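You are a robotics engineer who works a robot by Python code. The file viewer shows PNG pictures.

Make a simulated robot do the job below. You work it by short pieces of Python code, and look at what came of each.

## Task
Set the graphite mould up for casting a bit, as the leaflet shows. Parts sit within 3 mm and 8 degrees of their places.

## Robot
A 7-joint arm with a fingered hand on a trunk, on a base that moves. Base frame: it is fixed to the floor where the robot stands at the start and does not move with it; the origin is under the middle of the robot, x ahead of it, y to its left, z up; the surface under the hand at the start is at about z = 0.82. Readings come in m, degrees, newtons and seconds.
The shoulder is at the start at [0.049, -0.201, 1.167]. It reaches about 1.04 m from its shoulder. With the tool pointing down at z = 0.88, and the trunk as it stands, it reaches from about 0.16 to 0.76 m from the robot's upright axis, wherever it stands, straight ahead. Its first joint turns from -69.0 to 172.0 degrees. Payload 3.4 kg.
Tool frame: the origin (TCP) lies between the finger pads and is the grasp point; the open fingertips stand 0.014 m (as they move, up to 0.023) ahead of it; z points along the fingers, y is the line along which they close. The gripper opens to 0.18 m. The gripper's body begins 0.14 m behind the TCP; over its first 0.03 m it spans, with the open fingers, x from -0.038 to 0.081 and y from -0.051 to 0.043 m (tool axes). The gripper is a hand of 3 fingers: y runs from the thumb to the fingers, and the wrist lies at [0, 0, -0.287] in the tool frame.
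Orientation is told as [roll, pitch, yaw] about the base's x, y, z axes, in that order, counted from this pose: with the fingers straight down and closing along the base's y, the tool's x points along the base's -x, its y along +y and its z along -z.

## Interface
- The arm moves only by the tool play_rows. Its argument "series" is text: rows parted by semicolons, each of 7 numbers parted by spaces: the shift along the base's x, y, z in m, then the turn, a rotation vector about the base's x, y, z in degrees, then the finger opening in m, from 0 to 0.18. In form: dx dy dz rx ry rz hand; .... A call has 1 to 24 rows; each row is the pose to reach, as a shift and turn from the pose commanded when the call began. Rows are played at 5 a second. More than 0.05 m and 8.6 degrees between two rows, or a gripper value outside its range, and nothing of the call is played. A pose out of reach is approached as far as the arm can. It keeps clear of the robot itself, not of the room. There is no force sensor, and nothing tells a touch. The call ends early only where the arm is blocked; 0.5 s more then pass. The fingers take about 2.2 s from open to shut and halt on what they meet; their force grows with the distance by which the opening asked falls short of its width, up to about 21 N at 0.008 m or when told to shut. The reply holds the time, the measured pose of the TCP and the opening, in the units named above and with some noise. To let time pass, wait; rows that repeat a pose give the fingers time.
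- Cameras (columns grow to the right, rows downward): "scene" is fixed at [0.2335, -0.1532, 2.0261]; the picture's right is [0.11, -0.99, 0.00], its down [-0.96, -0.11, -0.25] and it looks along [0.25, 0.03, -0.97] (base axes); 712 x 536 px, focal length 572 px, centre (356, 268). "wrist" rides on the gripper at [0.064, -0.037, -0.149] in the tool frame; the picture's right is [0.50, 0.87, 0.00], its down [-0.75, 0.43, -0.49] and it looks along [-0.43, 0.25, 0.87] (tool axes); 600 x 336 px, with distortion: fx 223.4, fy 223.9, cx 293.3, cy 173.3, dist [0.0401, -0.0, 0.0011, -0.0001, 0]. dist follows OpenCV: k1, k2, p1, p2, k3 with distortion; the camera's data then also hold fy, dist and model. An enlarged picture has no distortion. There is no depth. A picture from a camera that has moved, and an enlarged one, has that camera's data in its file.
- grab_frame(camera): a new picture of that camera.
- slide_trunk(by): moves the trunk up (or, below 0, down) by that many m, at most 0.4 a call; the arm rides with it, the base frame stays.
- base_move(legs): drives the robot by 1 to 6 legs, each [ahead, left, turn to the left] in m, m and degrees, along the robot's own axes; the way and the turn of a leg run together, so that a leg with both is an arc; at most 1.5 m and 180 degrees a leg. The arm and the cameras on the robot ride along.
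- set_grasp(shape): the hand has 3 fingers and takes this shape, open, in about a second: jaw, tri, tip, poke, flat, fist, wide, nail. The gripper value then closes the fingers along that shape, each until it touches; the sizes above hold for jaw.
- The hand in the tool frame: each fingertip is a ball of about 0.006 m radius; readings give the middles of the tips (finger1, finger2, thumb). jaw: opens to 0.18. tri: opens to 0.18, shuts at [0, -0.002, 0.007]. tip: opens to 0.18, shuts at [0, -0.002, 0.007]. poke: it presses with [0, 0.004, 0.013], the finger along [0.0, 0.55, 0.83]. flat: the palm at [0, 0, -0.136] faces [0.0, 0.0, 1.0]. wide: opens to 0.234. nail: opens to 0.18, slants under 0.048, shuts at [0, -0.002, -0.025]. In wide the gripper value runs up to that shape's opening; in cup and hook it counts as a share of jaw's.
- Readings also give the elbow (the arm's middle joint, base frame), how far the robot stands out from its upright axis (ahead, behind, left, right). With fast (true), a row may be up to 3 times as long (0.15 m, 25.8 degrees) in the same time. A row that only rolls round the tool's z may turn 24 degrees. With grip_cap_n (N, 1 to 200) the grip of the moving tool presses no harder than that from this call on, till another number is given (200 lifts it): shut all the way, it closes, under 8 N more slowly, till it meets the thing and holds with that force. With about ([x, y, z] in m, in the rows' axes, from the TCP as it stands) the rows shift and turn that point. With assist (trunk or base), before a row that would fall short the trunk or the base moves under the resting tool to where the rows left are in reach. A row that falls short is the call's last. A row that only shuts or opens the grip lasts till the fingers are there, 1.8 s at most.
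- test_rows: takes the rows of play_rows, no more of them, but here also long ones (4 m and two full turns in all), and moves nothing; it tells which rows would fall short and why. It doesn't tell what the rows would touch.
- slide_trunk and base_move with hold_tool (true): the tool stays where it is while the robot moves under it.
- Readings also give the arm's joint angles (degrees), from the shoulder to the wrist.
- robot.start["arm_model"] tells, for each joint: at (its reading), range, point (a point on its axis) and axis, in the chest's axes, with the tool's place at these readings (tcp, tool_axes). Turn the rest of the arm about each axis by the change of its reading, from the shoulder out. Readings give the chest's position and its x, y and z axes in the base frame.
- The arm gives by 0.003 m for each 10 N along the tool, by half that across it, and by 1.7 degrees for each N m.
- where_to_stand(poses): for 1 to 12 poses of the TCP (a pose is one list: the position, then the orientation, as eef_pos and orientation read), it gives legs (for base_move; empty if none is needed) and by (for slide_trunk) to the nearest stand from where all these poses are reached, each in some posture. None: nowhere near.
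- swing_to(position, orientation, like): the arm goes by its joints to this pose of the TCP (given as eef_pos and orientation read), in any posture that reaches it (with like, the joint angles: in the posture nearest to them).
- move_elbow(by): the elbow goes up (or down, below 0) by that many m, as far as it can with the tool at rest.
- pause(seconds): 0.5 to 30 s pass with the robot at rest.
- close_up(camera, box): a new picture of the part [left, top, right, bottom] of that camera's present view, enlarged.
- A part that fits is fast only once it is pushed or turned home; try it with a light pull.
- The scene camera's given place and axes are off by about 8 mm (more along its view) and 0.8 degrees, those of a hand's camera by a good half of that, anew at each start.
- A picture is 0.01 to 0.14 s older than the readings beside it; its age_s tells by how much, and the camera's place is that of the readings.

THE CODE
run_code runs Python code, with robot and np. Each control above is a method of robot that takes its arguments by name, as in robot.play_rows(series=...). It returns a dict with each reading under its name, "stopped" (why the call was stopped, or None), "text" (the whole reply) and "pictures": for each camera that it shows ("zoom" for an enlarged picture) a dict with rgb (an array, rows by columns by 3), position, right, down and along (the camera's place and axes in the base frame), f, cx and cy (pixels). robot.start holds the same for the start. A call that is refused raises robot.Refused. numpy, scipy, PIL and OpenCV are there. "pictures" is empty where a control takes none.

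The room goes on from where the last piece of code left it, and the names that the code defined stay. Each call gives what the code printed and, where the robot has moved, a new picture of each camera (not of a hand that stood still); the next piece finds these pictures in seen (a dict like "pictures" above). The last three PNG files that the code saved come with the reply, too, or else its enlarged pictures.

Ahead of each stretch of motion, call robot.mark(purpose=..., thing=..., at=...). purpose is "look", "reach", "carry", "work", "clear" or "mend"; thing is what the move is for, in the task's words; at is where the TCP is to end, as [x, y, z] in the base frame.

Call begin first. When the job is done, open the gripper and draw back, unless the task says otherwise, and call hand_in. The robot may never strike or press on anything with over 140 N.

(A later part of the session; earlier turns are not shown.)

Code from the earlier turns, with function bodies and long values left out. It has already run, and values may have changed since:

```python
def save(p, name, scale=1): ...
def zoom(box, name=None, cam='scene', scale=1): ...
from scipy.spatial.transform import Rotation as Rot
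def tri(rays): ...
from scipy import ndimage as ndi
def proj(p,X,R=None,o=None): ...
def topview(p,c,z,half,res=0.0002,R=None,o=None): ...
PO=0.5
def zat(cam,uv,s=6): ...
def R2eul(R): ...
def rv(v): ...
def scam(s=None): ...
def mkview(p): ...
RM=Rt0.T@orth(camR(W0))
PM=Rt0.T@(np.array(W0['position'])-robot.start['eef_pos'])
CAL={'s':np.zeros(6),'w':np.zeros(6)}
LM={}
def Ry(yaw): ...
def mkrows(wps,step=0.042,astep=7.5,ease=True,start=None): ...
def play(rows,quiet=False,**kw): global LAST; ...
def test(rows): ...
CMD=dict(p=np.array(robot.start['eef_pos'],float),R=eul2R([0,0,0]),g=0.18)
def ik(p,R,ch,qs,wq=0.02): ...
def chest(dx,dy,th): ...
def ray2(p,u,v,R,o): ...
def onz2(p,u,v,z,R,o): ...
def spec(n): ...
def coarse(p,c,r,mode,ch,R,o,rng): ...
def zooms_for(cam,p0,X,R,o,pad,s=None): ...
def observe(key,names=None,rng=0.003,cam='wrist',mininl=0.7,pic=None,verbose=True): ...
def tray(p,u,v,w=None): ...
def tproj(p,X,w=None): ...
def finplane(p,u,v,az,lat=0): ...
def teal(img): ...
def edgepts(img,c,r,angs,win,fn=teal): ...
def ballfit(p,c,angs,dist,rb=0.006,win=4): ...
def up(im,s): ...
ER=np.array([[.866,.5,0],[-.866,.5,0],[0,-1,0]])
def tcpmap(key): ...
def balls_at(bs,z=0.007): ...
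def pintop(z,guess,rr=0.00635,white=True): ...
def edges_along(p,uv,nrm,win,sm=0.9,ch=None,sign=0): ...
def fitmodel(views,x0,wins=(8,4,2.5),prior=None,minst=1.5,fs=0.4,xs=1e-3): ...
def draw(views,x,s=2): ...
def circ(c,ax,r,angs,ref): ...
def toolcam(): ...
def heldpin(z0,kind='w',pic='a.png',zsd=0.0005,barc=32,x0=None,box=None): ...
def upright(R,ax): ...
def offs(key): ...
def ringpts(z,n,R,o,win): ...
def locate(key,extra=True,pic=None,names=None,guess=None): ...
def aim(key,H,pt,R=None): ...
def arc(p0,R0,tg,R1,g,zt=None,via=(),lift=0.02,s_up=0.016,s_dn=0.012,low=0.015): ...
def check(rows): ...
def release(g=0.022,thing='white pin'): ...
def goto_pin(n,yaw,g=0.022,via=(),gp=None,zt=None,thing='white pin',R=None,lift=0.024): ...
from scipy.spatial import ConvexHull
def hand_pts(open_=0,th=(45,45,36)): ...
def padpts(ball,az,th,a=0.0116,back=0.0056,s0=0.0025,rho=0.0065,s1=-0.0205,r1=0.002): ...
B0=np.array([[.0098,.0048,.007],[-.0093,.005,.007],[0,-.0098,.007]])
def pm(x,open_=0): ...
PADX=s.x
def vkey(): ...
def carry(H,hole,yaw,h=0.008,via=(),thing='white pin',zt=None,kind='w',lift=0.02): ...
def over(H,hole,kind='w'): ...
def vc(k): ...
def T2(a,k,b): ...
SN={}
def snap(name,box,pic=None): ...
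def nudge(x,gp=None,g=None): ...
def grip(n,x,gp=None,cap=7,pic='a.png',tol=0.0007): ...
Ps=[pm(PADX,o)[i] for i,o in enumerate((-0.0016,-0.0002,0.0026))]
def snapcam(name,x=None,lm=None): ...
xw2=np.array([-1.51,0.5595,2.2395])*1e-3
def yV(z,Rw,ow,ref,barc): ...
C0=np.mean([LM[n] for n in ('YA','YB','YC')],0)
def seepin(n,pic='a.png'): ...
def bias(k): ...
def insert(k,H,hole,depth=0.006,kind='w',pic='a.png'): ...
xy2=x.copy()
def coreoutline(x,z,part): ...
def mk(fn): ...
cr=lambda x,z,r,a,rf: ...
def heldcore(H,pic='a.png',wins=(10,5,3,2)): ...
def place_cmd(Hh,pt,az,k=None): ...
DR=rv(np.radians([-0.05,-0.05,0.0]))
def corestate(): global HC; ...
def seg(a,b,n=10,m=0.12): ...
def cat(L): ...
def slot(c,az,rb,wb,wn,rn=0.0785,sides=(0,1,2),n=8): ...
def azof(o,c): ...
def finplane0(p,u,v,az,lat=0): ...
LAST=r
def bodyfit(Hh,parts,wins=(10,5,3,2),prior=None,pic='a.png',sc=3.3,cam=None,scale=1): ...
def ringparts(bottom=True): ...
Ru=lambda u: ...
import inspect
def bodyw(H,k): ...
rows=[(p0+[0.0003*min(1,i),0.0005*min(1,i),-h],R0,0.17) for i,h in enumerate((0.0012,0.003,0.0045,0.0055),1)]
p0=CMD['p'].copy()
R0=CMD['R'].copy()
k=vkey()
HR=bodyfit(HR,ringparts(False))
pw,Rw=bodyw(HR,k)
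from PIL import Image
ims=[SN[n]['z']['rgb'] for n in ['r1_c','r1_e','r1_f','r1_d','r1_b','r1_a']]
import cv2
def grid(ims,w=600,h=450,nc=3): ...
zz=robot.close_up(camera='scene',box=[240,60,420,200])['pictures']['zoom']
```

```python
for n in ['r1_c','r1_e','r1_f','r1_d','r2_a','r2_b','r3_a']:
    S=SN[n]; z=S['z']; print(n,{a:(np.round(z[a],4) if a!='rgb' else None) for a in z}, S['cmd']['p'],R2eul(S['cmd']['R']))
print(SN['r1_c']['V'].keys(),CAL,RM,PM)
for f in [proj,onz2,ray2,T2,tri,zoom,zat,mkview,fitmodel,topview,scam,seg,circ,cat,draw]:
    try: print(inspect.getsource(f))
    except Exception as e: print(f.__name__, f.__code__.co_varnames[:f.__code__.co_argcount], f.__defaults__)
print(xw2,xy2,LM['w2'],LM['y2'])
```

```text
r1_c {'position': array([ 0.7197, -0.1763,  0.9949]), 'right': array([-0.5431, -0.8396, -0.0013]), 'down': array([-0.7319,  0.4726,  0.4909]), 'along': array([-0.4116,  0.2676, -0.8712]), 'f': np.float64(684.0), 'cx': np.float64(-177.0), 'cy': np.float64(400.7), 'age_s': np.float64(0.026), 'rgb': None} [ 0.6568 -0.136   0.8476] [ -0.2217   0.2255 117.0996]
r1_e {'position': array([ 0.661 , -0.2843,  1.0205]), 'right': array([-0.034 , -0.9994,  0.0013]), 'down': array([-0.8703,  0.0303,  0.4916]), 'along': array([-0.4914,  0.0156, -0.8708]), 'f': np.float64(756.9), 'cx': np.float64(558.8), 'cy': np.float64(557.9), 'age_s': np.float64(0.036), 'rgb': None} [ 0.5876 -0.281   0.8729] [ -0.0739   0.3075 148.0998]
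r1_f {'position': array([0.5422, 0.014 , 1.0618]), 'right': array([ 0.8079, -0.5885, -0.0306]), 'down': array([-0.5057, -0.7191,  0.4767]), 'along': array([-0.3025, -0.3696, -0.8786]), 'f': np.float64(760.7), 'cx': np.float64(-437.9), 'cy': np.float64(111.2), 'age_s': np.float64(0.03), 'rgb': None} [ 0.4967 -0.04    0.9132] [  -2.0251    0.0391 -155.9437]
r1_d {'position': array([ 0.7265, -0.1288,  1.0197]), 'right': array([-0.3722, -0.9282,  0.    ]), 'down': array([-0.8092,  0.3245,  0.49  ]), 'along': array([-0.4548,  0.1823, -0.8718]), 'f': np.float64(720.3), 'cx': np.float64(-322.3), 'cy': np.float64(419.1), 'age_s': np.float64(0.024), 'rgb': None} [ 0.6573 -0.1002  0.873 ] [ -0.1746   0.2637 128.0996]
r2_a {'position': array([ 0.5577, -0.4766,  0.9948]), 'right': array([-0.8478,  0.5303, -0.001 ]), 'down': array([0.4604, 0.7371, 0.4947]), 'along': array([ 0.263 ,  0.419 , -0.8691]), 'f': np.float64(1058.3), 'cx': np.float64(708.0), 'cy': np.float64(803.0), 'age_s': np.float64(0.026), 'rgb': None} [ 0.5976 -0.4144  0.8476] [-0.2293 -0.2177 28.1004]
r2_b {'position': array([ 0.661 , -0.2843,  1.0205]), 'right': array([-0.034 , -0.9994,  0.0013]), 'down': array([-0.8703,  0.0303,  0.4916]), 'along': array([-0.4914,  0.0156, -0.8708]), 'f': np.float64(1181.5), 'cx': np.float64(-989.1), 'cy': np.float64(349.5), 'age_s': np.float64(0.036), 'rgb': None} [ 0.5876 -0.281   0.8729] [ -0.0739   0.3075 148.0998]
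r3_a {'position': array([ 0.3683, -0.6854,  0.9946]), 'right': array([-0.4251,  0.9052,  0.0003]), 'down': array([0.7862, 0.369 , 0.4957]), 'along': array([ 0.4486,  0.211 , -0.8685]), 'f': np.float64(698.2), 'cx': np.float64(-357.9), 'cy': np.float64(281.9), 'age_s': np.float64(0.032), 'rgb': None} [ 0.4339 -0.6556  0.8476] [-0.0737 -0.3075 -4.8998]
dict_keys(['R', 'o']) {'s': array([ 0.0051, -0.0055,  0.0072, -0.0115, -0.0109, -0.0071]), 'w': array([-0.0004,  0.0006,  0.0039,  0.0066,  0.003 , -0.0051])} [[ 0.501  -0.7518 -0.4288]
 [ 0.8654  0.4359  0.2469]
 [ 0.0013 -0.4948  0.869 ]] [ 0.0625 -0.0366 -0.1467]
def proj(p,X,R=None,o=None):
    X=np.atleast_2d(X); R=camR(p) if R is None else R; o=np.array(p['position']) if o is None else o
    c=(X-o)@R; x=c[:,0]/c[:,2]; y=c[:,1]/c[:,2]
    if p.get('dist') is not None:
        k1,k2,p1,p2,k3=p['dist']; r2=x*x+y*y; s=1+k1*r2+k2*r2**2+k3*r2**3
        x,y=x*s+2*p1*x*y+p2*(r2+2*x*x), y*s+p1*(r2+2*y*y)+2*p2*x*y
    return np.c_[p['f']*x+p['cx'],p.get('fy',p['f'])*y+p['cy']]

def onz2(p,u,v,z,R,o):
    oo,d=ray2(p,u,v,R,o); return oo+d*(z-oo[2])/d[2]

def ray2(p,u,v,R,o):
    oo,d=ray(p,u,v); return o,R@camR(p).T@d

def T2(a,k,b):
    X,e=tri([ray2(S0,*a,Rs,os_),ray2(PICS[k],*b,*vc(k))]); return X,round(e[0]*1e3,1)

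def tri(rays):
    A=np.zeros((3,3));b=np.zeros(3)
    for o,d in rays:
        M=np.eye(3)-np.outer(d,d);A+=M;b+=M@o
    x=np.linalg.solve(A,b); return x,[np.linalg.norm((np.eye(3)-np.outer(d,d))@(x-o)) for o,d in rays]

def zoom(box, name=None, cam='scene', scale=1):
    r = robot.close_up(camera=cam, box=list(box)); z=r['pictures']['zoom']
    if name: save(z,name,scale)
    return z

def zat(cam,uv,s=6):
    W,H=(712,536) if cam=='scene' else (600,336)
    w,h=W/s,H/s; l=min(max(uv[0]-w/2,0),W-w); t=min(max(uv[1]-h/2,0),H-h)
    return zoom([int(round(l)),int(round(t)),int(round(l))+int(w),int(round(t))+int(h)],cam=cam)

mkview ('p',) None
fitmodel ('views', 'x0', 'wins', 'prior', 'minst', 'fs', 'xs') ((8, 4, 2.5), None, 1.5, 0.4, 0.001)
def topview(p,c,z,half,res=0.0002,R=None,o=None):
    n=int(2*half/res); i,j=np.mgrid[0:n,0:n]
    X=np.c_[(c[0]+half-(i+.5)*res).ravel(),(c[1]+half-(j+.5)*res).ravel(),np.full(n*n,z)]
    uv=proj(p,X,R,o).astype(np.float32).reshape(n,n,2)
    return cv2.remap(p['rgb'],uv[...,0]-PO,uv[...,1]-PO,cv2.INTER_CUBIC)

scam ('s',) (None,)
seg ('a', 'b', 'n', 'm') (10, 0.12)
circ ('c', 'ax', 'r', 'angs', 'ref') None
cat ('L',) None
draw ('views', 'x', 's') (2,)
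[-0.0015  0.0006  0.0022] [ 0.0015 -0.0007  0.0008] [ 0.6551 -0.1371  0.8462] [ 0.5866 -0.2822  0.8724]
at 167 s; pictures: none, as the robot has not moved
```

```python
from scipy.optimize import least_squares
from scipy.ndimage import map_coordinates, gaussian_filter
print('PO',PO)
ZT=0.8198
RN=['wo','wi','Ls','Lb','hs','H','cx','cz','Lt','wt','wr','ht']
RD=dict(zip(RN,np.array([13.5,8.5,36,25,30,62,4,4,8.5,8.3,5.5,46])*1e-3))
def redv(D):
    w=lambda x: D['wo']+(D['wo']-D['wi'])*x/D['Ls']
    V={}
    for s,n in ((1,'L'),(-1,'R')):
        V['ob'+n]=[0,s*D['wo'],0]; V['ot'+n]=[0,s*D['wo'],D['H']]
        V['ib'+n]=[-D['Ls'],s*D['wi'],0]; V['is'+n]=[-D['Ls'],s*D['wi'],D['hs']]
        V['js'+n]=[-D['Lb'],s*w(-D['Lb']),D['hs']]; V['cb'+n]=[-D['Lb'],s*w(-D['Lb']),D['H']-D['cz']]
        x=-D['Lb']+D['cx']; V['ct'+n]=[x,s*w(x),D['H']]
        V['tb'+n]=[D['Lt'],s*D['wt'],0]; V['tt'+n]=[D['Lt'],s*D['wt'],D['ht']]
        V['rb'+n]=[0,s*D['wr'],0]; V['rt'+n]=[0,s*D['wr'],D['ht']]
    return {a:np.array(b,float) for a,b in V.items()}
def Rz(a): return rv([0,0,np.radians(a)])
camc=snapcam('r1_c',xw2,'w2'); came=snapcam('r1_e',xy2*[.85,.85,1],'y2'); camf=vc(k)
# seen from the inner side looking outward: right in picture = block's -y
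obs={'r1_c':(camc,{'ibL':(102,75),'ibR':(158,31),'isR':(237,33),'isL':(163,87),'jsL':(178,136),'jsR':(268,70),'cbL':(250,160),'cbR':(368,82),'ctL':(278,193),'ctR':(412,108),'otR':(481,202),'otL':(299,308),'obL':(140,211)}),
     'r1_e':(came,{'ctL':(148,126),'ctR':(273,106),'otR':(336,245),'otL':(173,271),'cbL':(161,96),'cbR':(268,80),'isL':(218,41),'isR':(293,29),'jsR':(320,90),'ibR':(341,48),'obR':(407,213),'ttL':(263,313),'ttR':(346,300),'tbR':(391,265)})}
def resid(x,sw):
    D=dict(zip(RN,x[3:])); V=redv(D); R=Rz(x[2]*1e3); p=np.array([x[0],x[1],ZT]); r=[]
    for n,(cam,o) in obs.items():
        for a,uv in o.items():
            b=a[:2]+({'L':'R','R':'L'}[a[2]] if sw else a[2])
            r+=list(proj(SN[n]['z'],p+R@V[b],*cam)[0]-uv)
    return np.r_[r,(x[3:]-np.array(list(RD.values())))*50]
for sw in (0,1):
    s=least_squares(resid,np.r_[0.645,-0.235,0.186,list(RD.values())],args=(sw,),x_scale=1e-3)
    print(sw,np.sqrt(np.mean(s.fun**2)),s.x[:3],dict(zip(RN,np.round(s.x[3:]*1e3,1))))
    if np.sqrt(np.mean(s.fun**2))<5: best=s; print(np.round(s.fun))
```

```text
PO 0.5
0 1.4268924097461104 [ 0.6406 -0.2338  0.1859] {'wo': np.float64(-13.8), 'wi': np.float64(-6.9), 'Ls': np.float64(33.6), 'Lb': np.float64(24.3), 'hs': np.float64(33.1), 'H': np.float64(65.5), 'cx': np.float64(4.1), 'cz': np.float64(6.0), 'Lt': np.float64(10.9), 'wt': np.float64(-7.8), 'wr': np.float64(5.5), 'ht': np.float64(48.7)}
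[-0.  0.  1.  1.  0.  2.  2.  1. -2.  1. -0.  3.  2.  2. -0.  3.  0.  2. -0.  1. -1.  1. -0.  1.  0.  1.  0. -1. -1. -1.  0.  1. -1. -1.  0. -1.  4. -3.  2.
 -2.  2. -2. -0. -3.  1. -2.  1. -2.  1. -1. -1.  1.  3. -2. -1. -1. -0. -0.  0.  0.  0.  0.  0. -1.  0.  0.]
1 1.4103251135050423 [ 0.6406 -0.2338  0.1859] {'wo': np.float64(13.8), 'wi': np.float64(6.9), 'Ls': np.float64(33.6), 'Lb': np.float64(24.3), 'hs': np.float64(33.1), 'H': np.float64(65.5), 'cx': np.float64(4.1), 'cz': np.float64(6.0), 'Lt': np.float64(10.9), 'wt': np.float64(7.8), 'wr': np.float64(5.5), 'ht': np.float64(48.7)}
[-0.  0.  1.  1.  0.  2.  2.  1. -2.  1. -0.  3.  2.  2. -0.  3.  0.  2. -0.  1. -1.  1. -0.  1.  0.  1.  0. -1. -1. -1.  0.  1. -1. -1.  0. -1.  4. -3.  2.
 -2.  2. -2. -0. -3.  1. -2.  1. -2.  1. -1. -1.  1.  3. -2.  0. -0. -0. -0.  0.  0.  0.  0.  0. -0.  0.  0.]
at 167 s; pictures: none, as the robot has not moved
```

```python
RD=dict(zip(RN,best.x[3:])); R1POSE=best.x[:3].copy()
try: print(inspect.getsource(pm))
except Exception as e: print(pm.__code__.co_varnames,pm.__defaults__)
print(PADX)
o=pm(PADX,0.03); print(type(o), [np.shape(a) for a in o] if not isinstance(o,dict) else {a:np.shape(b) for a,b in o.items()})
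print(o if len(str(o))<3000 else '')
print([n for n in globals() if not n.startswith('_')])
```

```text
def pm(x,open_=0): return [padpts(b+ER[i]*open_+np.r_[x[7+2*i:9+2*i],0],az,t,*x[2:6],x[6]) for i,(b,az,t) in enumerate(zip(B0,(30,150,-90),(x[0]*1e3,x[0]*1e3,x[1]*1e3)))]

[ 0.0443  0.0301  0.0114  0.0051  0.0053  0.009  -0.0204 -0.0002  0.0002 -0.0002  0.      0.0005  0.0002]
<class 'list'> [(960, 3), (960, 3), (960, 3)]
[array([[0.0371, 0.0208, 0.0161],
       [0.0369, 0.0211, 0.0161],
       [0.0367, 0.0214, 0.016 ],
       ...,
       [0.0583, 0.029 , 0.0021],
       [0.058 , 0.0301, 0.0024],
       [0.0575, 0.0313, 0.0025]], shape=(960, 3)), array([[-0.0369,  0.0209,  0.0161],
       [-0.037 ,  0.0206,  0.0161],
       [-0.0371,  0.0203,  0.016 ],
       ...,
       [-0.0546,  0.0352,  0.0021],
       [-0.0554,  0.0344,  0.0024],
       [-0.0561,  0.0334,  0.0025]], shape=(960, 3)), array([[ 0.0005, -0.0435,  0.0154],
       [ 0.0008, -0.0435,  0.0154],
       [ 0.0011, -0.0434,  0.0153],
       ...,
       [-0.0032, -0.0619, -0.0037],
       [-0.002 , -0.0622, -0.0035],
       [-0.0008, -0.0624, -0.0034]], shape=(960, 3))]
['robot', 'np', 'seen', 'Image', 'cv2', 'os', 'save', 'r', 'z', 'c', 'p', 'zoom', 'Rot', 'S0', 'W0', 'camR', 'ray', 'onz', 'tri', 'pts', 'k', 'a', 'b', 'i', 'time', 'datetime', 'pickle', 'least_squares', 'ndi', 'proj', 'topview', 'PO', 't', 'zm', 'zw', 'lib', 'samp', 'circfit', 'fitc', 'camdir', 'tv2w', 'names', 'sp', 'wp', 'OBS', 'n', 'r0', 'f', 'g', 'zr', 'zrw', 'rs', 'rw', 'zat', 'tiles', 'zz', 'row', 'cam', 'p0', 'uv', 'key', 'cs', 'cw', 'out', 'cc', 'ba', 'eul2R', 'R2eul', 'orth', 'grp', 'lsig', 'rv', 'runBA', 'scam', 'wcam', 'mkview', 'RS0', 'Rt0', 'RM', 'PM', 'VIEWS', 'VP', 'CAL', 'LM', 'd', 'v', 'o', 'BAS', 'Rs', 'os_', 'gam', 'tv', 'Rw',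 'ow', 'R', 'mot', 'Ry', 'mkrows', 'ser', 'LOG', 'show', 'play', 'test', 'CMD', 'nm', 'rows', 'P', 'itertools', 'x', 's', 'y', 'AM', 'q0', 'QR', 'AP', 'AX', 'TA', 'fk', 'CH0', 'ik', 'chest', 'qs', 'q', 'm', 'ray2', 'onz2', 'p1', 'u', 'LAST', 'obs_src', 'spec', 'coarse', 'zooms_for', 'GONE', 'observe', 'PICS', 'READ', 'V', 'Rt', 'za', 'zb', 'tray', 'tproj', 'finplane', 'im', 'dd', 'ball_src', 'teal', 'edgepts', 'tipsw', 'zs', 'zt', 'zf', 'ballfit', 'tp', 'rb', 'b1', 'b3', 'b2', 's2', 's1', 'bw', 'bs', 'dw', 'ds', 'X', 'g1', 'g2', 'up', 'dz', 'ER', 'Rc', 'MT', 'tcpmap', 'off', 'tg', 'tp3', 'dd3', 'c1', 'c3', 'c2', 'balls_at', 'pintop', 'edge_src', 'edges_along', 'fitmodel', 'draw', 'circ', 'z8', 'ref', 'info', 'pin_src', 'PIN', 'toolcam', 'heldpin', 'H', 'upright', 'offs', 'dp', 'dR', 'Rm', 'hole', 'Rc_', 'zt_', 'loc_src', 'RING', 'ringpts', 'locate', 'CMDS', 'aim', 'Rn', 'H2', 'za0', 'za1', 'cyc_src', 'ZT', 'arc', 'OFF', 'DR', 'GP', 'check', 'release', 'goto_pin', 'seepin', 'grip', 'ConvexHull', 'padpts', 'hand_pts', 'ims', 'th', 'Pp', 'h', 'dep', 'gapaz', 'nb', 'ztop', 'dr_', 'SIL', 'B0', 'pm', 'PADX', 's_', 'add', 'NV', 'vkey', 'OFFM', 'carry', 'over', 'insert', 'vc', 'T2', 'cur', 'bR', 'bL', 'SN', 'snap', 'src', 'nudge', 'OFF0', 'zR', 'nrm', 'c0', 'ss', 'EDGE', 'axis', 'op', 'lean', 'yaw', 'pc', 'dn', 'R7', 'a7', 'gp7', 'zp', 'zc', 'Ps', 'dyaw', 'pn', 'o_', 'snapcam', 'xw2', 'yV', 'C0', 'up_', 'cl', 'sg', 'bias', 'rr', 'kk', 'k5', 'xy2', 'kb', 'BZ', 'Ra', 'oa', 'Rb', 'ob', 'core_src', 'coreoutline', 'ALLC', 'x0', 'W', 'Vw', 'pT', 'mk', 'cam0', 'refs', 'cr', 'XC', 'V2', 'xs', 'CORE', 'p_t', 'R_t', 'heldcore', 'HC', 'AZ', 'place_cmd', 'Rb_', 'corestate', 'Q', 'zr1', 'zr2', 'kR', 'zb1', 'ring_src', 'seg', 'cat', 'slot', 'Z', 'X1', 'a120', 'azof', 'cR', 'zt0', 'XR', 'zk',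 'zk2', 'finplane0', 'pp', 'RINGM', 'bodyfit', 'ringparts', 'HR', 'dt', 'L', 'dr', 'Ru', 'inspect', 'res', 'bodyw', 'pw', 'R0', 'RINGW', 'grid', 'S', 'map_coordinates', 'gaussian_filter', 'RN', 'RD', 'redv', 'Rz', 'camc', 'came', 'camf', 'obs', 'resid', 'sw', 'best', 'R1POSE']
at 167 s; pictures: none, as the robot has not moved
```

```python
print(B0,ER)
import matplotlib; matplotlib.use('Agg')
import matplotlib.pyplot as plt
fig,ax=plt.subplots(1,3,figsize=(16,6))
Ps=pm(PADX,0.012)
for i,(P_,c_) in enumerate(zip(Ps,'rgb')):
    e=np.array(ER[i]); 
    ax[0].plot(P_@e*1e3,-P_[:,2]*1e3,c_+'.',ms=1)
    ax[1].plot(P_[:,0]*1e3,P_[:,1]*1e3,c_+'.',ms=1)
    t_=np.cross([0,0,1],e); ax[2].plot(P_@t_*1e3,-P_[:,2]*1e3,c_+'.',ms=1)
for a_ in ax: a_.set_aspect('equal'); a_.grid()
plt.savefig('a.png',dpi=80)
```

```text
[[ 0.0098  0.0048  0.007 ]
 [-0.0093  0.005   0.007 ]
 [ 0.     -0.0098  0.007 ]] [[ 0.866  0.5    0.   ]
 [-0.866  0.5    0.   ]
 [ 0.    -1.     0.   ]]
Traceback (most recent call last):
  File "code109", line 3, in <module>
    import matplotlib; matplotlib.use('Agg')
    ^^^^^^^^^^^^^^^^^
ModuleNotFoundError: No module named 'matplotlib'
at 167 s; pictures: none, as the robot has not moved
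```

```python
def plot2(series,xl,yl,s=12):
    W_,H_=int((xl[1]-xl[0])*s),int((yl[1]-yl[0])*s); im=np.full((H_,W_,3),255,np.uint8)
    for g_ in range(int(np.ceil(xl[0]/10))*10,int(xl[1])+1,10):
        cv2.line(im,(int((g_-xl[0])*s),0),(int((g_-xl[0])*s),H_),(220,220,220)); cv2.putText(im,str(g_),(int((g_-xl[0])*s),H_-4),0,.4,(0,0,0))
    for g_ in range(int(np.ceil(yl[0]/10))*10,int(yl[1])+1,10):
        cv2.line(im,(0,int((yl[1]-g_)*s)),(W_,int((yl[1]-g_)*s)),(220,220,220)); cv2.putText(im,str(g_),(2,int((yl[1]-g_)*s)),0,.4,(0,0,0))
    for P_,c_,ln in series:
        uv=np.c_[(P_[:,0]-xl[0])*s,(yl[1]-P_[:,1])*s].astype(np.int32)
        if ln: cv2.polylines(im,[uv],True,c_,1)
        else:
            for a_ in uv: cv2.circle(im,tuple(int(b_) for b_ in a_),1,c_,-1)
    return im
Ps=pm(PADX,0.008); cols=[(255,0,0),(0,160,0),(0,0,255)]
i1=plot2([(np.c_[P_@ER[i],-P_[:,2]]*1e3,cols[i],0) for i,P_ in enumerate(Ps)],(0,50),(-25,20))
i2=plot2([(P_[:,:2]*1e3,cols[i],0) for i,P_ in enumerate(Ps)],(-45,45),(-45,45),6)
Image.fromarray(np.hstack([i1,i2])).save('a.png')
for i,P_ in enumerate(Ps):
    r_=P_@ER[i]; j=r_.argmin(); print(r_.min(),P_[j],P_[:,2].max())
```

```text
0.014354985229241796 [0.0127 0.0068 0.0064] 0.018646598625348565
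0.014216557669659373 [-0.0125  0.0068  0.0064] 0.018646598625348565
0.012832554955535388 [ 0.0005 -0.0128  0.0051] 0.01660763255099263
at 167 s; pictures: a.png
```

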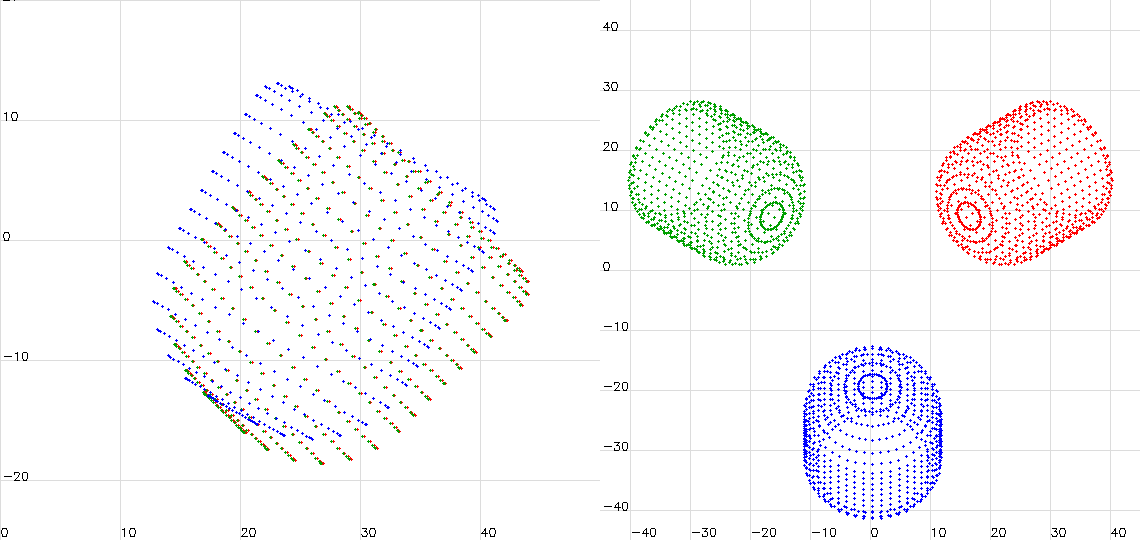

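```python
ZTAB=0.8198; ZT=1.06
red_src='''
REDE=[(a+s,b+s) for s in 'LR' for a,b in (('ob','ot'),('ib','is'),('is','js'),('js','cb'),('cb','ct'),('ct','ot'),('ob','ib'),('tb','tt'),('tt','rt'),('tb','rb'))]+[(a+'L',a+'R') for a in ('ot','ct','cb','is','ib','tt','tb')]
def redhulls(D):
    V=redv(D); g=lambda ns:[V[n+s] for n in ns for s in 'LR']; m=[[0,s*D['wo'],D['hs']] for s in (1,-1)]
    return [ConvexHull(np.array(P)).equations for P in (g(['ob','ib','is'])+m,g(['js','cb','ct','ot'])+m,g(['rb','tb','rt','tt']))]
def hidden(X,oc,hulls,shr=0.00025):
    hid=np.zeros(len(X),bool); d=oc-X
    for E in hulls:
        a=X@E[:,:3].T+E[:,3]+shr; b=d@E[:,:3].T
        with np.errstate(all='ignore'): t=-a/b
        t0=np.where(b<0,t,-np.inf).max(1); t1=np.where(b>0,t,np.inf).min(1)
        hid|=(np.maximum(t0,0)<np.minimum(t1,1))
    return hid
def isred(z,uv):
    im=z['rgb'].astype(np.float32); c=np.stack([ndi.map_coordinates(im[...,k],[uv[:,1]-PO,uv[:,0]-PO],order=1,mode='nearest') for k in range(3)],1)
    return (c[:,0]>1.9*c[:,1])&(c[:,0]>25), (c[:,1]>c[:,0]*1.15)
def redsamples(D,p,R,z,Rc,oc,step=0.002,skip=(),gate=7):
    V=redv(D); Hs=redhulls(D); ob=R.T@(oc-p); out=[]
    for a,b in REDE:
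        if a[:2]+b[:2] in skip: continue
        L=np.linalg.norm(V[a]-V[b]); n=max(2,int(L/step)); m=min(0.3,0.0012/L); u=np.linspace(m,1-m,n); X=V[a]+(V[b]-V[a])*u[:,None]
        ok=~hidden(X,ob,Hs); uv=proj(z,X@R.T+p,Rc,oc); t=uv[-1]-uv[0]; nt=np.linalg.norm(t)
        if nt<4: continue
        t/=nt; nn=np.array([t[1],-t[0]]); r1,t1=isred(z,uv+nn*gate); r2,t2=isred(z,uv-nn*gate); r0,t0=isred(z,uv)
        ok&=(r1|r2)&~(t1|t2|t0)
        out+=[(a,b,x) for x in u[ok]]
    return out
def redcurve(D,smp):
    V=redv(D); A=np.array([V[a] for a,b,u in smp]); B=np.array([V[b] for a,b,u in smp]); u=np.array([s[2] for s in smp])[:,None]
    return A+(B-A)*u,(B-A)/np.linalg.norm(B-A,axis=1)[:,None]
'''
exec(red_src)
cams={'r1_c':camc,'r1_e':came,'r1_f':camf}
x0=np.r_[R1POSE,list(RD.values()),np.zeros(9)]
def mkv(x0):
    Vw=[]
    for i,(n,cam) in enumerate(cams.items()):
        def pose(x,i=i): return np.array([x[0],x[1],ZTAB])+x[15+3*i:18+3*i],Rz(x[2]*1e3)
        smp=redsamples(dict(zip(RN,x0[3:15])),*pose(x0),SN[n]['z'],*cam)
        def fn(x,smp=smp,pose=pose):
            p,R=pose(x); X,T=redcurve(dict(zip(RN,x[3:15])),smp); return X@R.T+p,T@R.T
        Vw.append((SN[n]['z'],*cam,fn))
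    return Vw
pri=lambda x:np.r_[x[15:]/0.0005,(x[3:15]-x0[3:15])/0.003]
Vw=mkv(x0); x,info=fitmodel(Vw,x0,wins=(8,5,3),prior=pri)
Vw=mkv(x); x,info=fitmodel(Vw,x,wins=(3,2),prior=pri)
print(info,x[:3],dict(zip(RN,np.round(x[3:15]*1e3,2).tolist())),x[15:]*1e3)
ims=draw(Vw,x,2); save(np.vstack(ims),'a.png'); XRED=x
```

```text
[(173, 184, 0.21), (177, 195, 0.2), (126, 142, 0.19)] [ 0.6404 -0.2336  0.1862] {'wo': 13.92, 'wi': 7.03, 'Ls': 33.76, 'Lb': 24.46, 'hs': 33.24, 'H': 65.22, 'cx': 4.61, 'cz': 5.14, 'Lt': 10.61, 'wt': 8.45, 'wr': 3.67, 'ht': 49.0} [ 0.6519  0.0689  0.9727 -0.2217 -0.0826  0.0396  0.0298  0.0113 -0.256 ]
at 167 s; pictures: a.png
```

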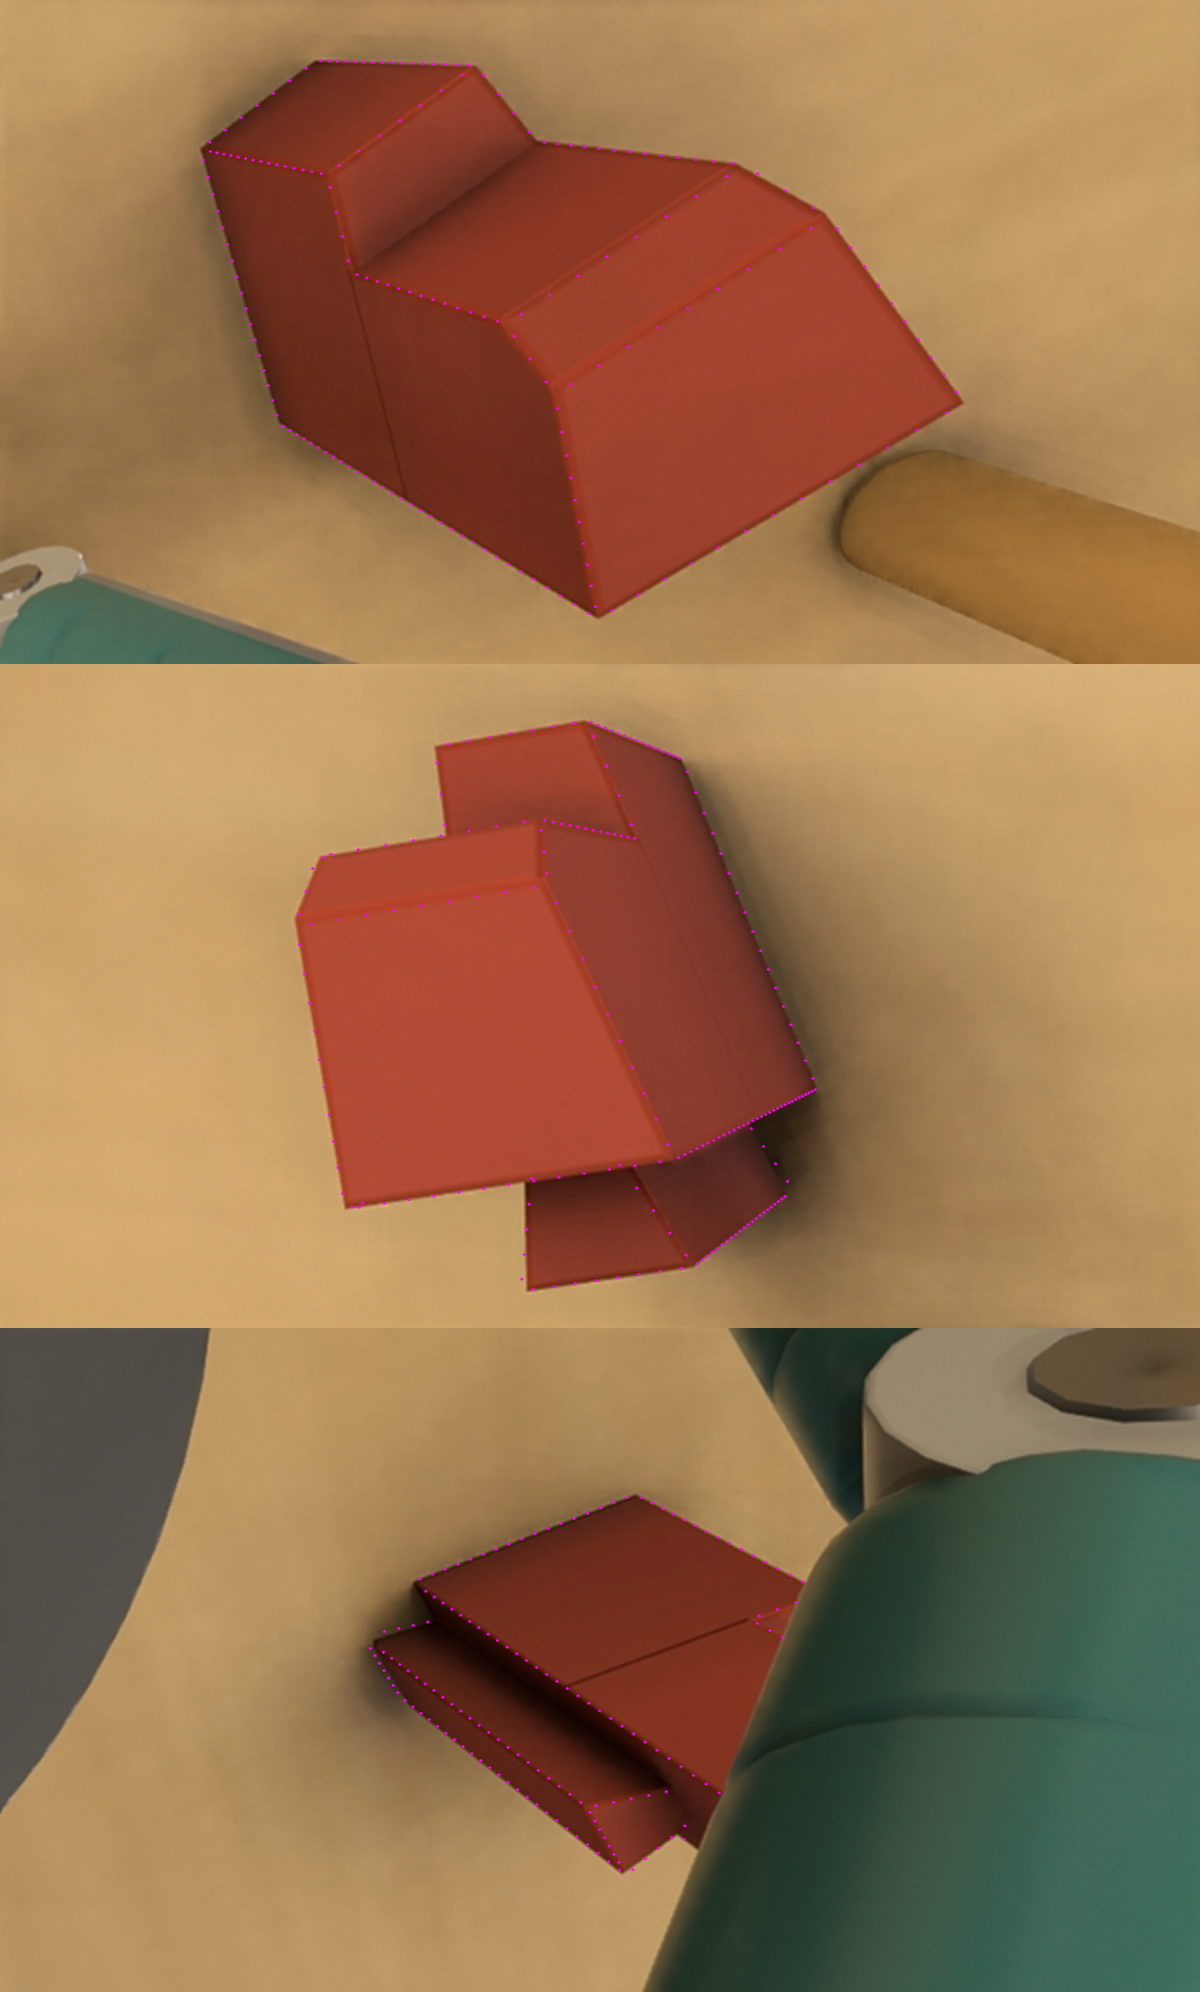

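```python
RD=dict(zip(RN,XRED[3:15])); R1POSE=XRED[:3].copy()
HU=redhulls(RD)
def sd(X,E): return (X@E[:,:3].T+E[:,3]).max(1)
Rg=Ry(90)  # tool in the block frame (tongue az 0)
for d in (0.011,0.012,0.013):
  for zg in (0.0002,0.001):
    t=np.array([-d,0,RD['H']+zg]); outp=[]
    for i in range(3):
        for op in np.arange(0.02,0,-0.0001):
            X=pm(PADX,op)[i]@Rg.T+t; ds=np.array([sd(X,E) for E in HU])
            if ds.min()<0: break
        j=np.unravel_index(ds.argmin(),ds.shape); outp.append((round(op*1e3,1),j[0],np.round(X[j[1]]*1e3,1).tolist(),round(ds[2].min()*1e3,1),round(X[:,2].min()*1e3,1)))
    print(d,zg,outp)
print(LAST.keys()); print(LAST['joint angles'],LAST['fingertips'])
```

```text
0.011 0.0002 [(np.float64(6.1), np.int64(1), [-20.0, -9.8, 58.6], np.float64(14.4), np.float64(46.8)), (np.float64(6.3), np.int64(1), [-20.1, 9.8, 58.6], np.float64(14.5), np.float64(46.8)), (np.float64(6.1), np.int64(1), [-0.1, -0.5, 60.3], np.float64(0.2), np.float64(48.8))]
0.011 0.001 [(np.float64(6.1), np.int64(1), [-20.0, -9.8, 59.4], np.float64(14.4), np.float64(47.6)), (np.float64(6.3), np.int64(1), [-20.1, 9.8, 59.4], np.float64(14.5), np.float64(47.6)), (np.float64(6.1), np.int64(1), [-0.1, -0.5, 61.1], np.float64(0.9), np.float64(49.6))]
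0.012 0.0002 [(np.float64(5.9), np.int64(1), [-20.9, -9.6, 58.6], np.float64(15.0), np.float64(46.8)), (np.float64(6.1), np.int64(1), [-21.0, 9.6, 58.6], np.float64(15.1), np.float64(46.8)), (np.float64(7.1), np.int64(1), [-0.1, -0.5, 60.3], np.float64(0.2), np.float64(48.8))]
0.012 0.001 [(np.float64(5.9), np.int64(1), [-20.9, -9.6, 59.4], np.float64(15.0), np.float64(47.6)), (np.float64(6.1), np.int64(1), [-21.0, 9.6, 59.4], np.float64(15.1), np.float64(47.6)), (np.float64(7.1), np.int64(1), [-0.1, -0.5, 61.1], np.float64(0.9), np.float64(49.6))]
0.013 0.0002 [(np.float64(5.7), np.int64(1), [-21.8, -9.4, 58.6], np.float64(15.3), np.float64(46.8)), (np.float64(5.9), np.int64(1), [-21.9, 9.4, 58.6], np.float64(15.4), np.float64(46.8)), (np.float64(8.1), np.int64(1), [-0.1, -0.5, 60.3], np.float64(0.2), np.float64(48.8))]
0.013 0.001 [(np.float64(5.7), np.int64(1), [-21.8, -9.4, 59.4], np.float64(15.3), np.float64(47.6)), (np.float64(5.9), np.int64(1), [-21.9, 9.4, 59.4], np.float64(15.4), np.float64(47.6)), (np.float64(8.1), np.int64(1), [-0.1, -0.5, 61.1], np.float64(0.9), np.float64(49.6))]
dict_keys(['stopped', 'text', 't', 'eef_pos', 'orientation', 'width', 'shape', 'fingertips', 'joint angles', 'elbow', "joints allow a turn about the tool's z of", 'trunk travel left (down, up)', 'robot x, y, heading', 'stands out', 'chest position', 'chest axes', 'pictures'])
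[94.2, 33.1, -87.5, 99.2, -88.7, 91.1, -47.7] [[0.1038, 0.0601, -0.0084], [-0.104, 0.06, -0.0092], [0.0001, -0.1188, -0.0066]]
at 167 s; pictures: none, as the robot has not moved
```

```python
GR=np.array([-0.011,0,RD['H']+0.0012])
def redgrip(x,y,az): 
    return np.array([x,y,ZTAB])+Rz(az)@GR, Ry(az+90)
p0=CMD['p'].copy(); R0=CMD['R'].copy(); Rl=DR@Ry(204)
rows=mkrows([(p0+[0,0,0.02],R0,0.228,0.02),(np.r_[p0[:2],1.03],Rl,0.228,0.04)])
robot.mark(purpose='clear',thing='slotted ring',at=[p0[0],p0[1],1.03])
play(rows)
tg,Rg=redgrip(R1POSE[0],R1POSE[1],R1POSE[2]*1e3); tg=tg+np.array([0.001,0.0014,-0.0007]); Rg=DR@Rg
robot.mark(purpose='reach',thing='red block',at=tg.tolist())
r=robot.set_grasp(shape='jaw'); CMD['g']=0.18; print(r['eef_pos'],r['width'])
p0=CMD['p'].copy(); R0=CMD['R'].copy(); dr=Rot.from_matrix(Rg@R0.T).as_rotvec()
W=[(p0+(tg-p0)*[f_,f_,0]+[0,0,dz_],rv(dr*fr)@R0,g_) for f_,dz_,fr,g_ in ((0.25,0.008,0.25,0.15),(0.6,0.0,0.55,0.105),(0.9,-0.04,0.85,0.06))]+[(tg+[0,0,0.06],Rg,0.046),(tg+[0,0,0.026],Rg,0.046,0.02)]
rows=mkrows(W); print(len(rows)); print(test(rows[:24]))
for r_ in rows: print(r_[0],R2eul(r_[1])[2],r_[2])
```

```text
t 168.5 pos [0.4947, -0.0394, 1.0306] err [-2.   0.6  0.6] ori [-0.2, 0.3, -156.2] w 0.2274 stopped None
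[0.4945, -0.0393, 1.0309] 0.1798
13
every row is in reach
fingertips at the last pose, as now bent (base frame): [[0.691, -0.143, 0.905], [0.71, -0.31, 0.905], [0.556, -0.242, 0.905]]
[ 0.5043 -0.0494  1.0316] -152.46086802026846 0.17411689984945947
[ 0.5196 -0.0681  1.0347] -145.38263379317544 0.16235069954837839
[ 0.5349 -0.0869  1.0378] -138.3044000358763 0.1505844992472973
[ 0.5525 -0.1085  1.0355] -131.2261664310802 0.1360228736827703
[ 0.5703 -0.1304  1.0329] -124.14793265223368 0.12131512330641896
[ 0.5882 -0.1522  1.0303] -117.06969838335442 0.10660737293006763
[ 0.6037 -0.1713  1.0184] -109.99146333822358 0.09189962255371628
[ 0.619  -0.19    1.0053] -102.91322727776901 0.07719187217736492
[ 0.6342 -0.2088  0.9922] -95.83499002458673 0.06248412180101357
[ 0.6453 -0.2223  0.9658] -88.7567514737154 0.05239418666423425
[ 0.6524 -0.231   0.9398] -83.81115353389126 0.046
[ 0.6524 -0.231   0.921 ] -83.81115353389126 0.046
[ 0.6524 -0.231   0.9115] -83.81115353389126 0.046
at 169 s; pictures: scene, wrist
```

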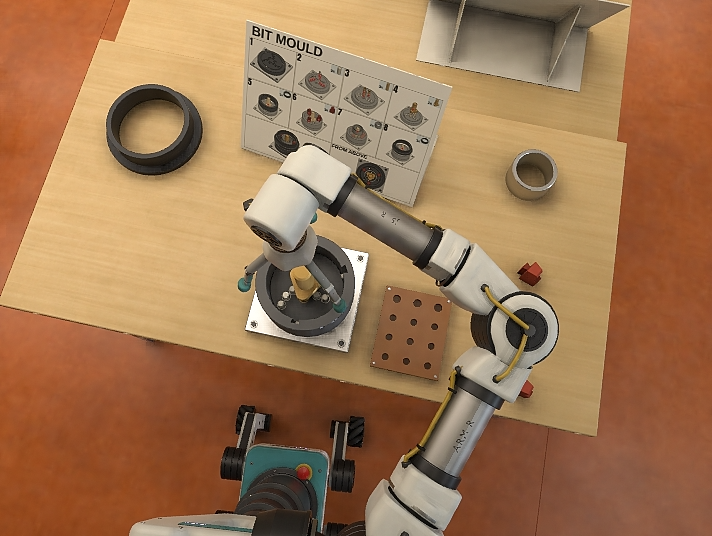

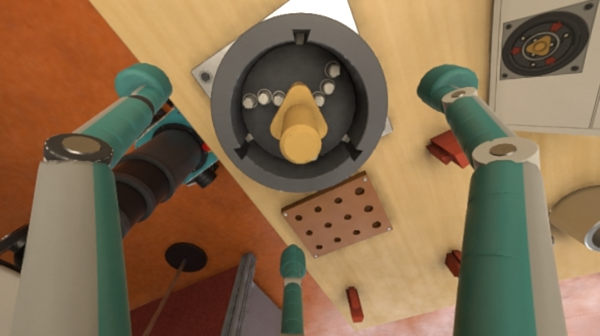

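```python
red2='''
def redzoom(H,sc=3.6):
    Rc,o=toolcam(); p0=robot.grab_frame(camera='wrist')['pictures']['wrist']
    uv=proj(p0,np.array(list(redv(RD).values()))@H['R'].T+H['p'],Rc,o); lo,hi=uv.min(0),uv.max(0)
    return zat('wrist',(lo+hi)/2,min(6,600/(hi[0]-lo[0]+20),336/(hi[1]-lo[1]+20)))
def redfit(H,prior=None,wins=((14,8,5),(4,3,2)),pic='a.png',skip=(),z=None,quiet=False):
    Rc,o=toolcam(); z=redzoom(H) if z is None else z
    pose=lambda x:(H['p']+x[:3],rv(x[3:6]*10)@H['R']); x=np.zeros(6)
    for w in wins:
        PT=redcurve(RD,redsamples(RD,*pose(x),z,Rc,o,step=0.0015,skip=skip,gate=max(5,w[0]*0.8)))
        def fn(x,PT=PT):
            p,R=pose(x); return PT[0]@R.T+p,PT[1]@R.T
        V=[(z,Rc,o,fn)]; x,info=fitmodel(V,x,wins=w,prior=prior)
    p,R=pose(x)
    if pic: save(draw(V,x,3)[0],pic)
    if not quiet: print('in tool',p*1e3,'grip pt',(p+R@GR)*1e3,'tilt',np.degrees(R[:2,2]),'az',np.degrees(np.arctan2(R[0,0],-R[1,0])),'moved',x[:3]*1e3,np.degrees(x[3:6]*10),info)
    return dict(p=p,R=R,z=z)
'''
exec(red2)
r=play(rows); print(r['joint angles'],r['fingertips'])
pt=CMD['p']-np.array([0.001,0.0014,-0.0007]); Rt=DR.T@CMD['R']
H0=dict(p=Rt.T@(np.r_[R1POSE[:2],ZTAB]-pt),R=Rt.T@Rz(R1POSE[2]*1e3))
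H1=redfit(H0,prior=lambda x:np.r_[x[3:5]*10/np.radians(0.1)])
```

```text
t 172.6 pos [0.6524, -0.2317, 0.912] err [ 0.  -0.7  0.5] ori [0.2, -0.2, -83.8] w 0.0452 stopped None
[93.8, 41.1, -86.1, 70.7, -92.2, 93.1, -156.7] [[0.0254, 0.0158, 0.0066], [-0.0248, 0.0144, 0.0079], [0.0, -0.0293, 0.0065]]
in tool [ -0.0348 -10.2288  92.0166] grip pt [-0.1582  0.9959 25.6296] tilt [-0.0937  0.1939] az 0.07657116059511754 moved [-0.0348  0.7712 -0.4081] [0.1939 0.0936 0.0767] [(295, 319, 0.25)]
at 173 s; pictures: scene, wrist, a.png
```

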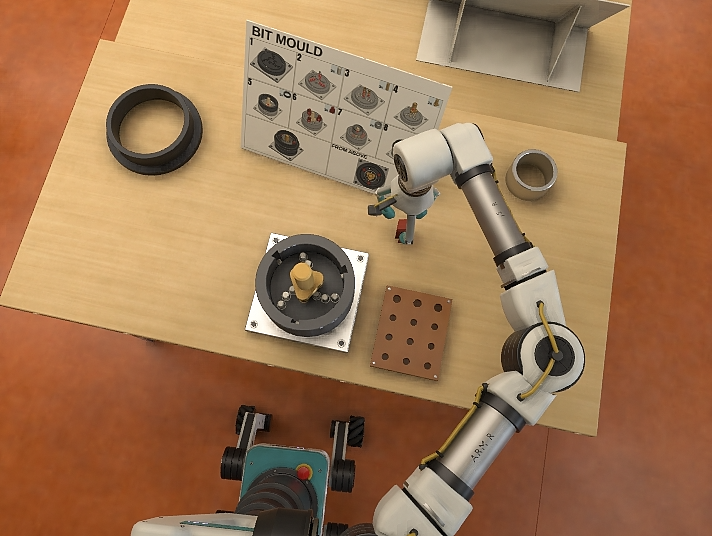

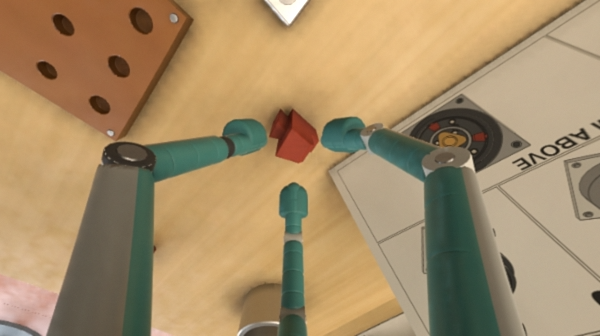

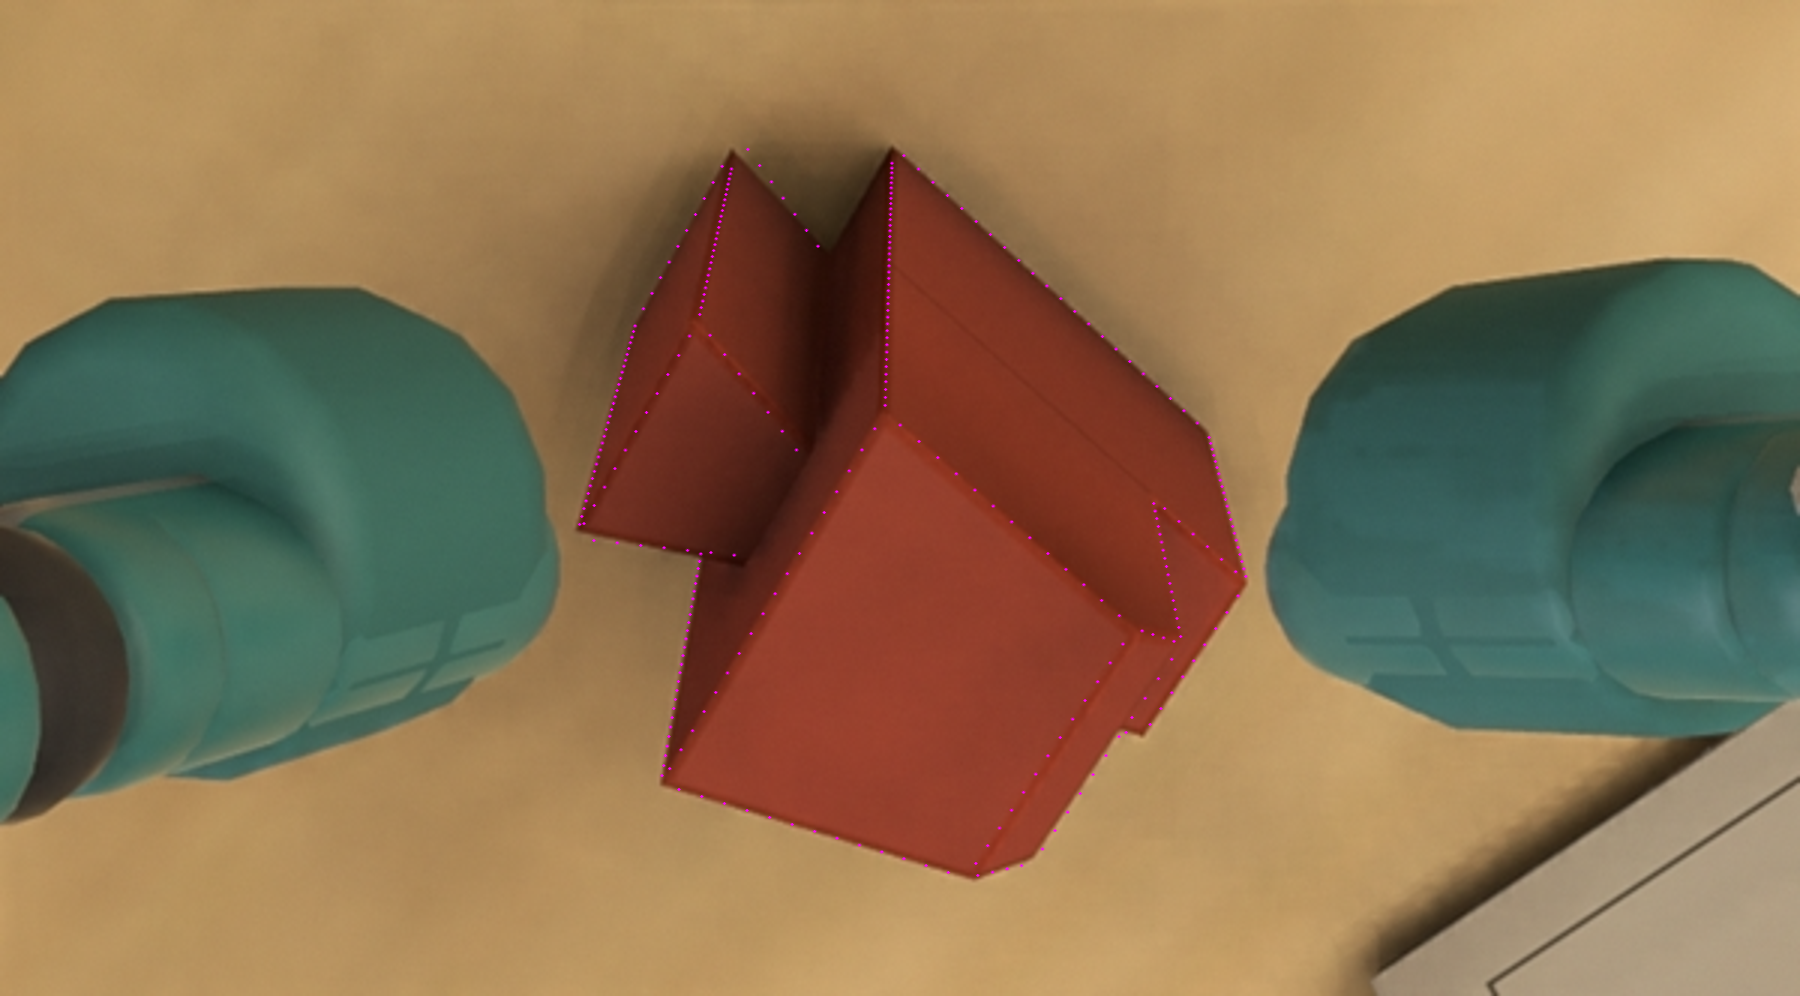

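```python
Rc,oc_=toolcam(); zz=H1['z']; Rb=H1['R'].T@Rc; ob_=H1['R'].T@(oc_-H1['p'])
for nme,uv,h in [('ttnear',(696,322),RD['ht']),('ttfar',(577,529),RD['ht']),('rtnear',(810,452),RD['ht']),('rtfar',(746,565),RD['ht']),('tbnear',(732,149),0),('rbnear',(830,251),0),('tbfar',(636,324),0),('obnear',(893,146),0),('otnear',(885,414),RD['H']),('otfar',(662,783),RD['H'])]:
    print(nme,onz2(zz,uv[0]/3,uv[1]/3,h,Rb,ob_)*1e3)
SN['r1_g']=dict(z=zz)
Rw1=Rz(R1POSE[2]*1e3); cams['r1_g']=(Rw1@Rb,np.r_[R1POSE[:2],ZTAB]+Rw1@ob_)
x0=np.r_[XRED,0,0,0]; x0[3+RN.index('wt')]=0.0079; x0[3+RN.index('wr')]=0.0045
pri=lambda x:np.r_[x[15:]/0.0005,(x[3:15]-x0[3:15])/0.003]
Vw=mkv(x0); x,info=fitmodel(Vw,x0,wins=(4,3,2),prior=pri)
print(info,x[:3],dict(zip(RN,np.round(x[3:15]*1e3,2).tolist())),x[15:]*1e3)
ims=draw(Vw,x,3); save(ims[3],'a.png')
```

```text
ttnear [10.6802 -8.2646 48.9963]
ttfar [10.8266  7.8034 48.9963]
rtnear [ 0.2611 -4.4977 48.9963]
rtfar [ 0.0802  4.3697 48.9963]
tbnear [10.576  -7.3652  0.    ]
rbnear [ 0.0738 -4.3218  0.    ]
tbfar [10.5307  8.6314  0.    ]
obnear [ -0.0806 -13.9035   0.    ]
otnear [ -0.0797 -13.8104  65.2247]
otfar [-0.0637 13.8223 65.2247]
[(171, 184, 0.23), (179, 195, 0.21), (129, 142, 0.21), (222, 235, 0.18)] [ 0.6404 -0.2336  0.1862] {'wo': 13.93, 'wi': 7.03, 'Ls': 33.77, 'Lb': 24.45, 'hs': 33.31, 'H': 65.27, 'cx': 4.59, 'cz': 5.26, 'Lt': 10.6, 'wt': 8.61, 'wr': 3.83, 'ht': 48.93} [ 0.6617  0.0199  0.8948 -0.1764 -0.086  -0.0593  0.0026  0.0832 -0.1977  0.0157 -0.0177  0.0008]
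at 173 s; pictures: a.png
```

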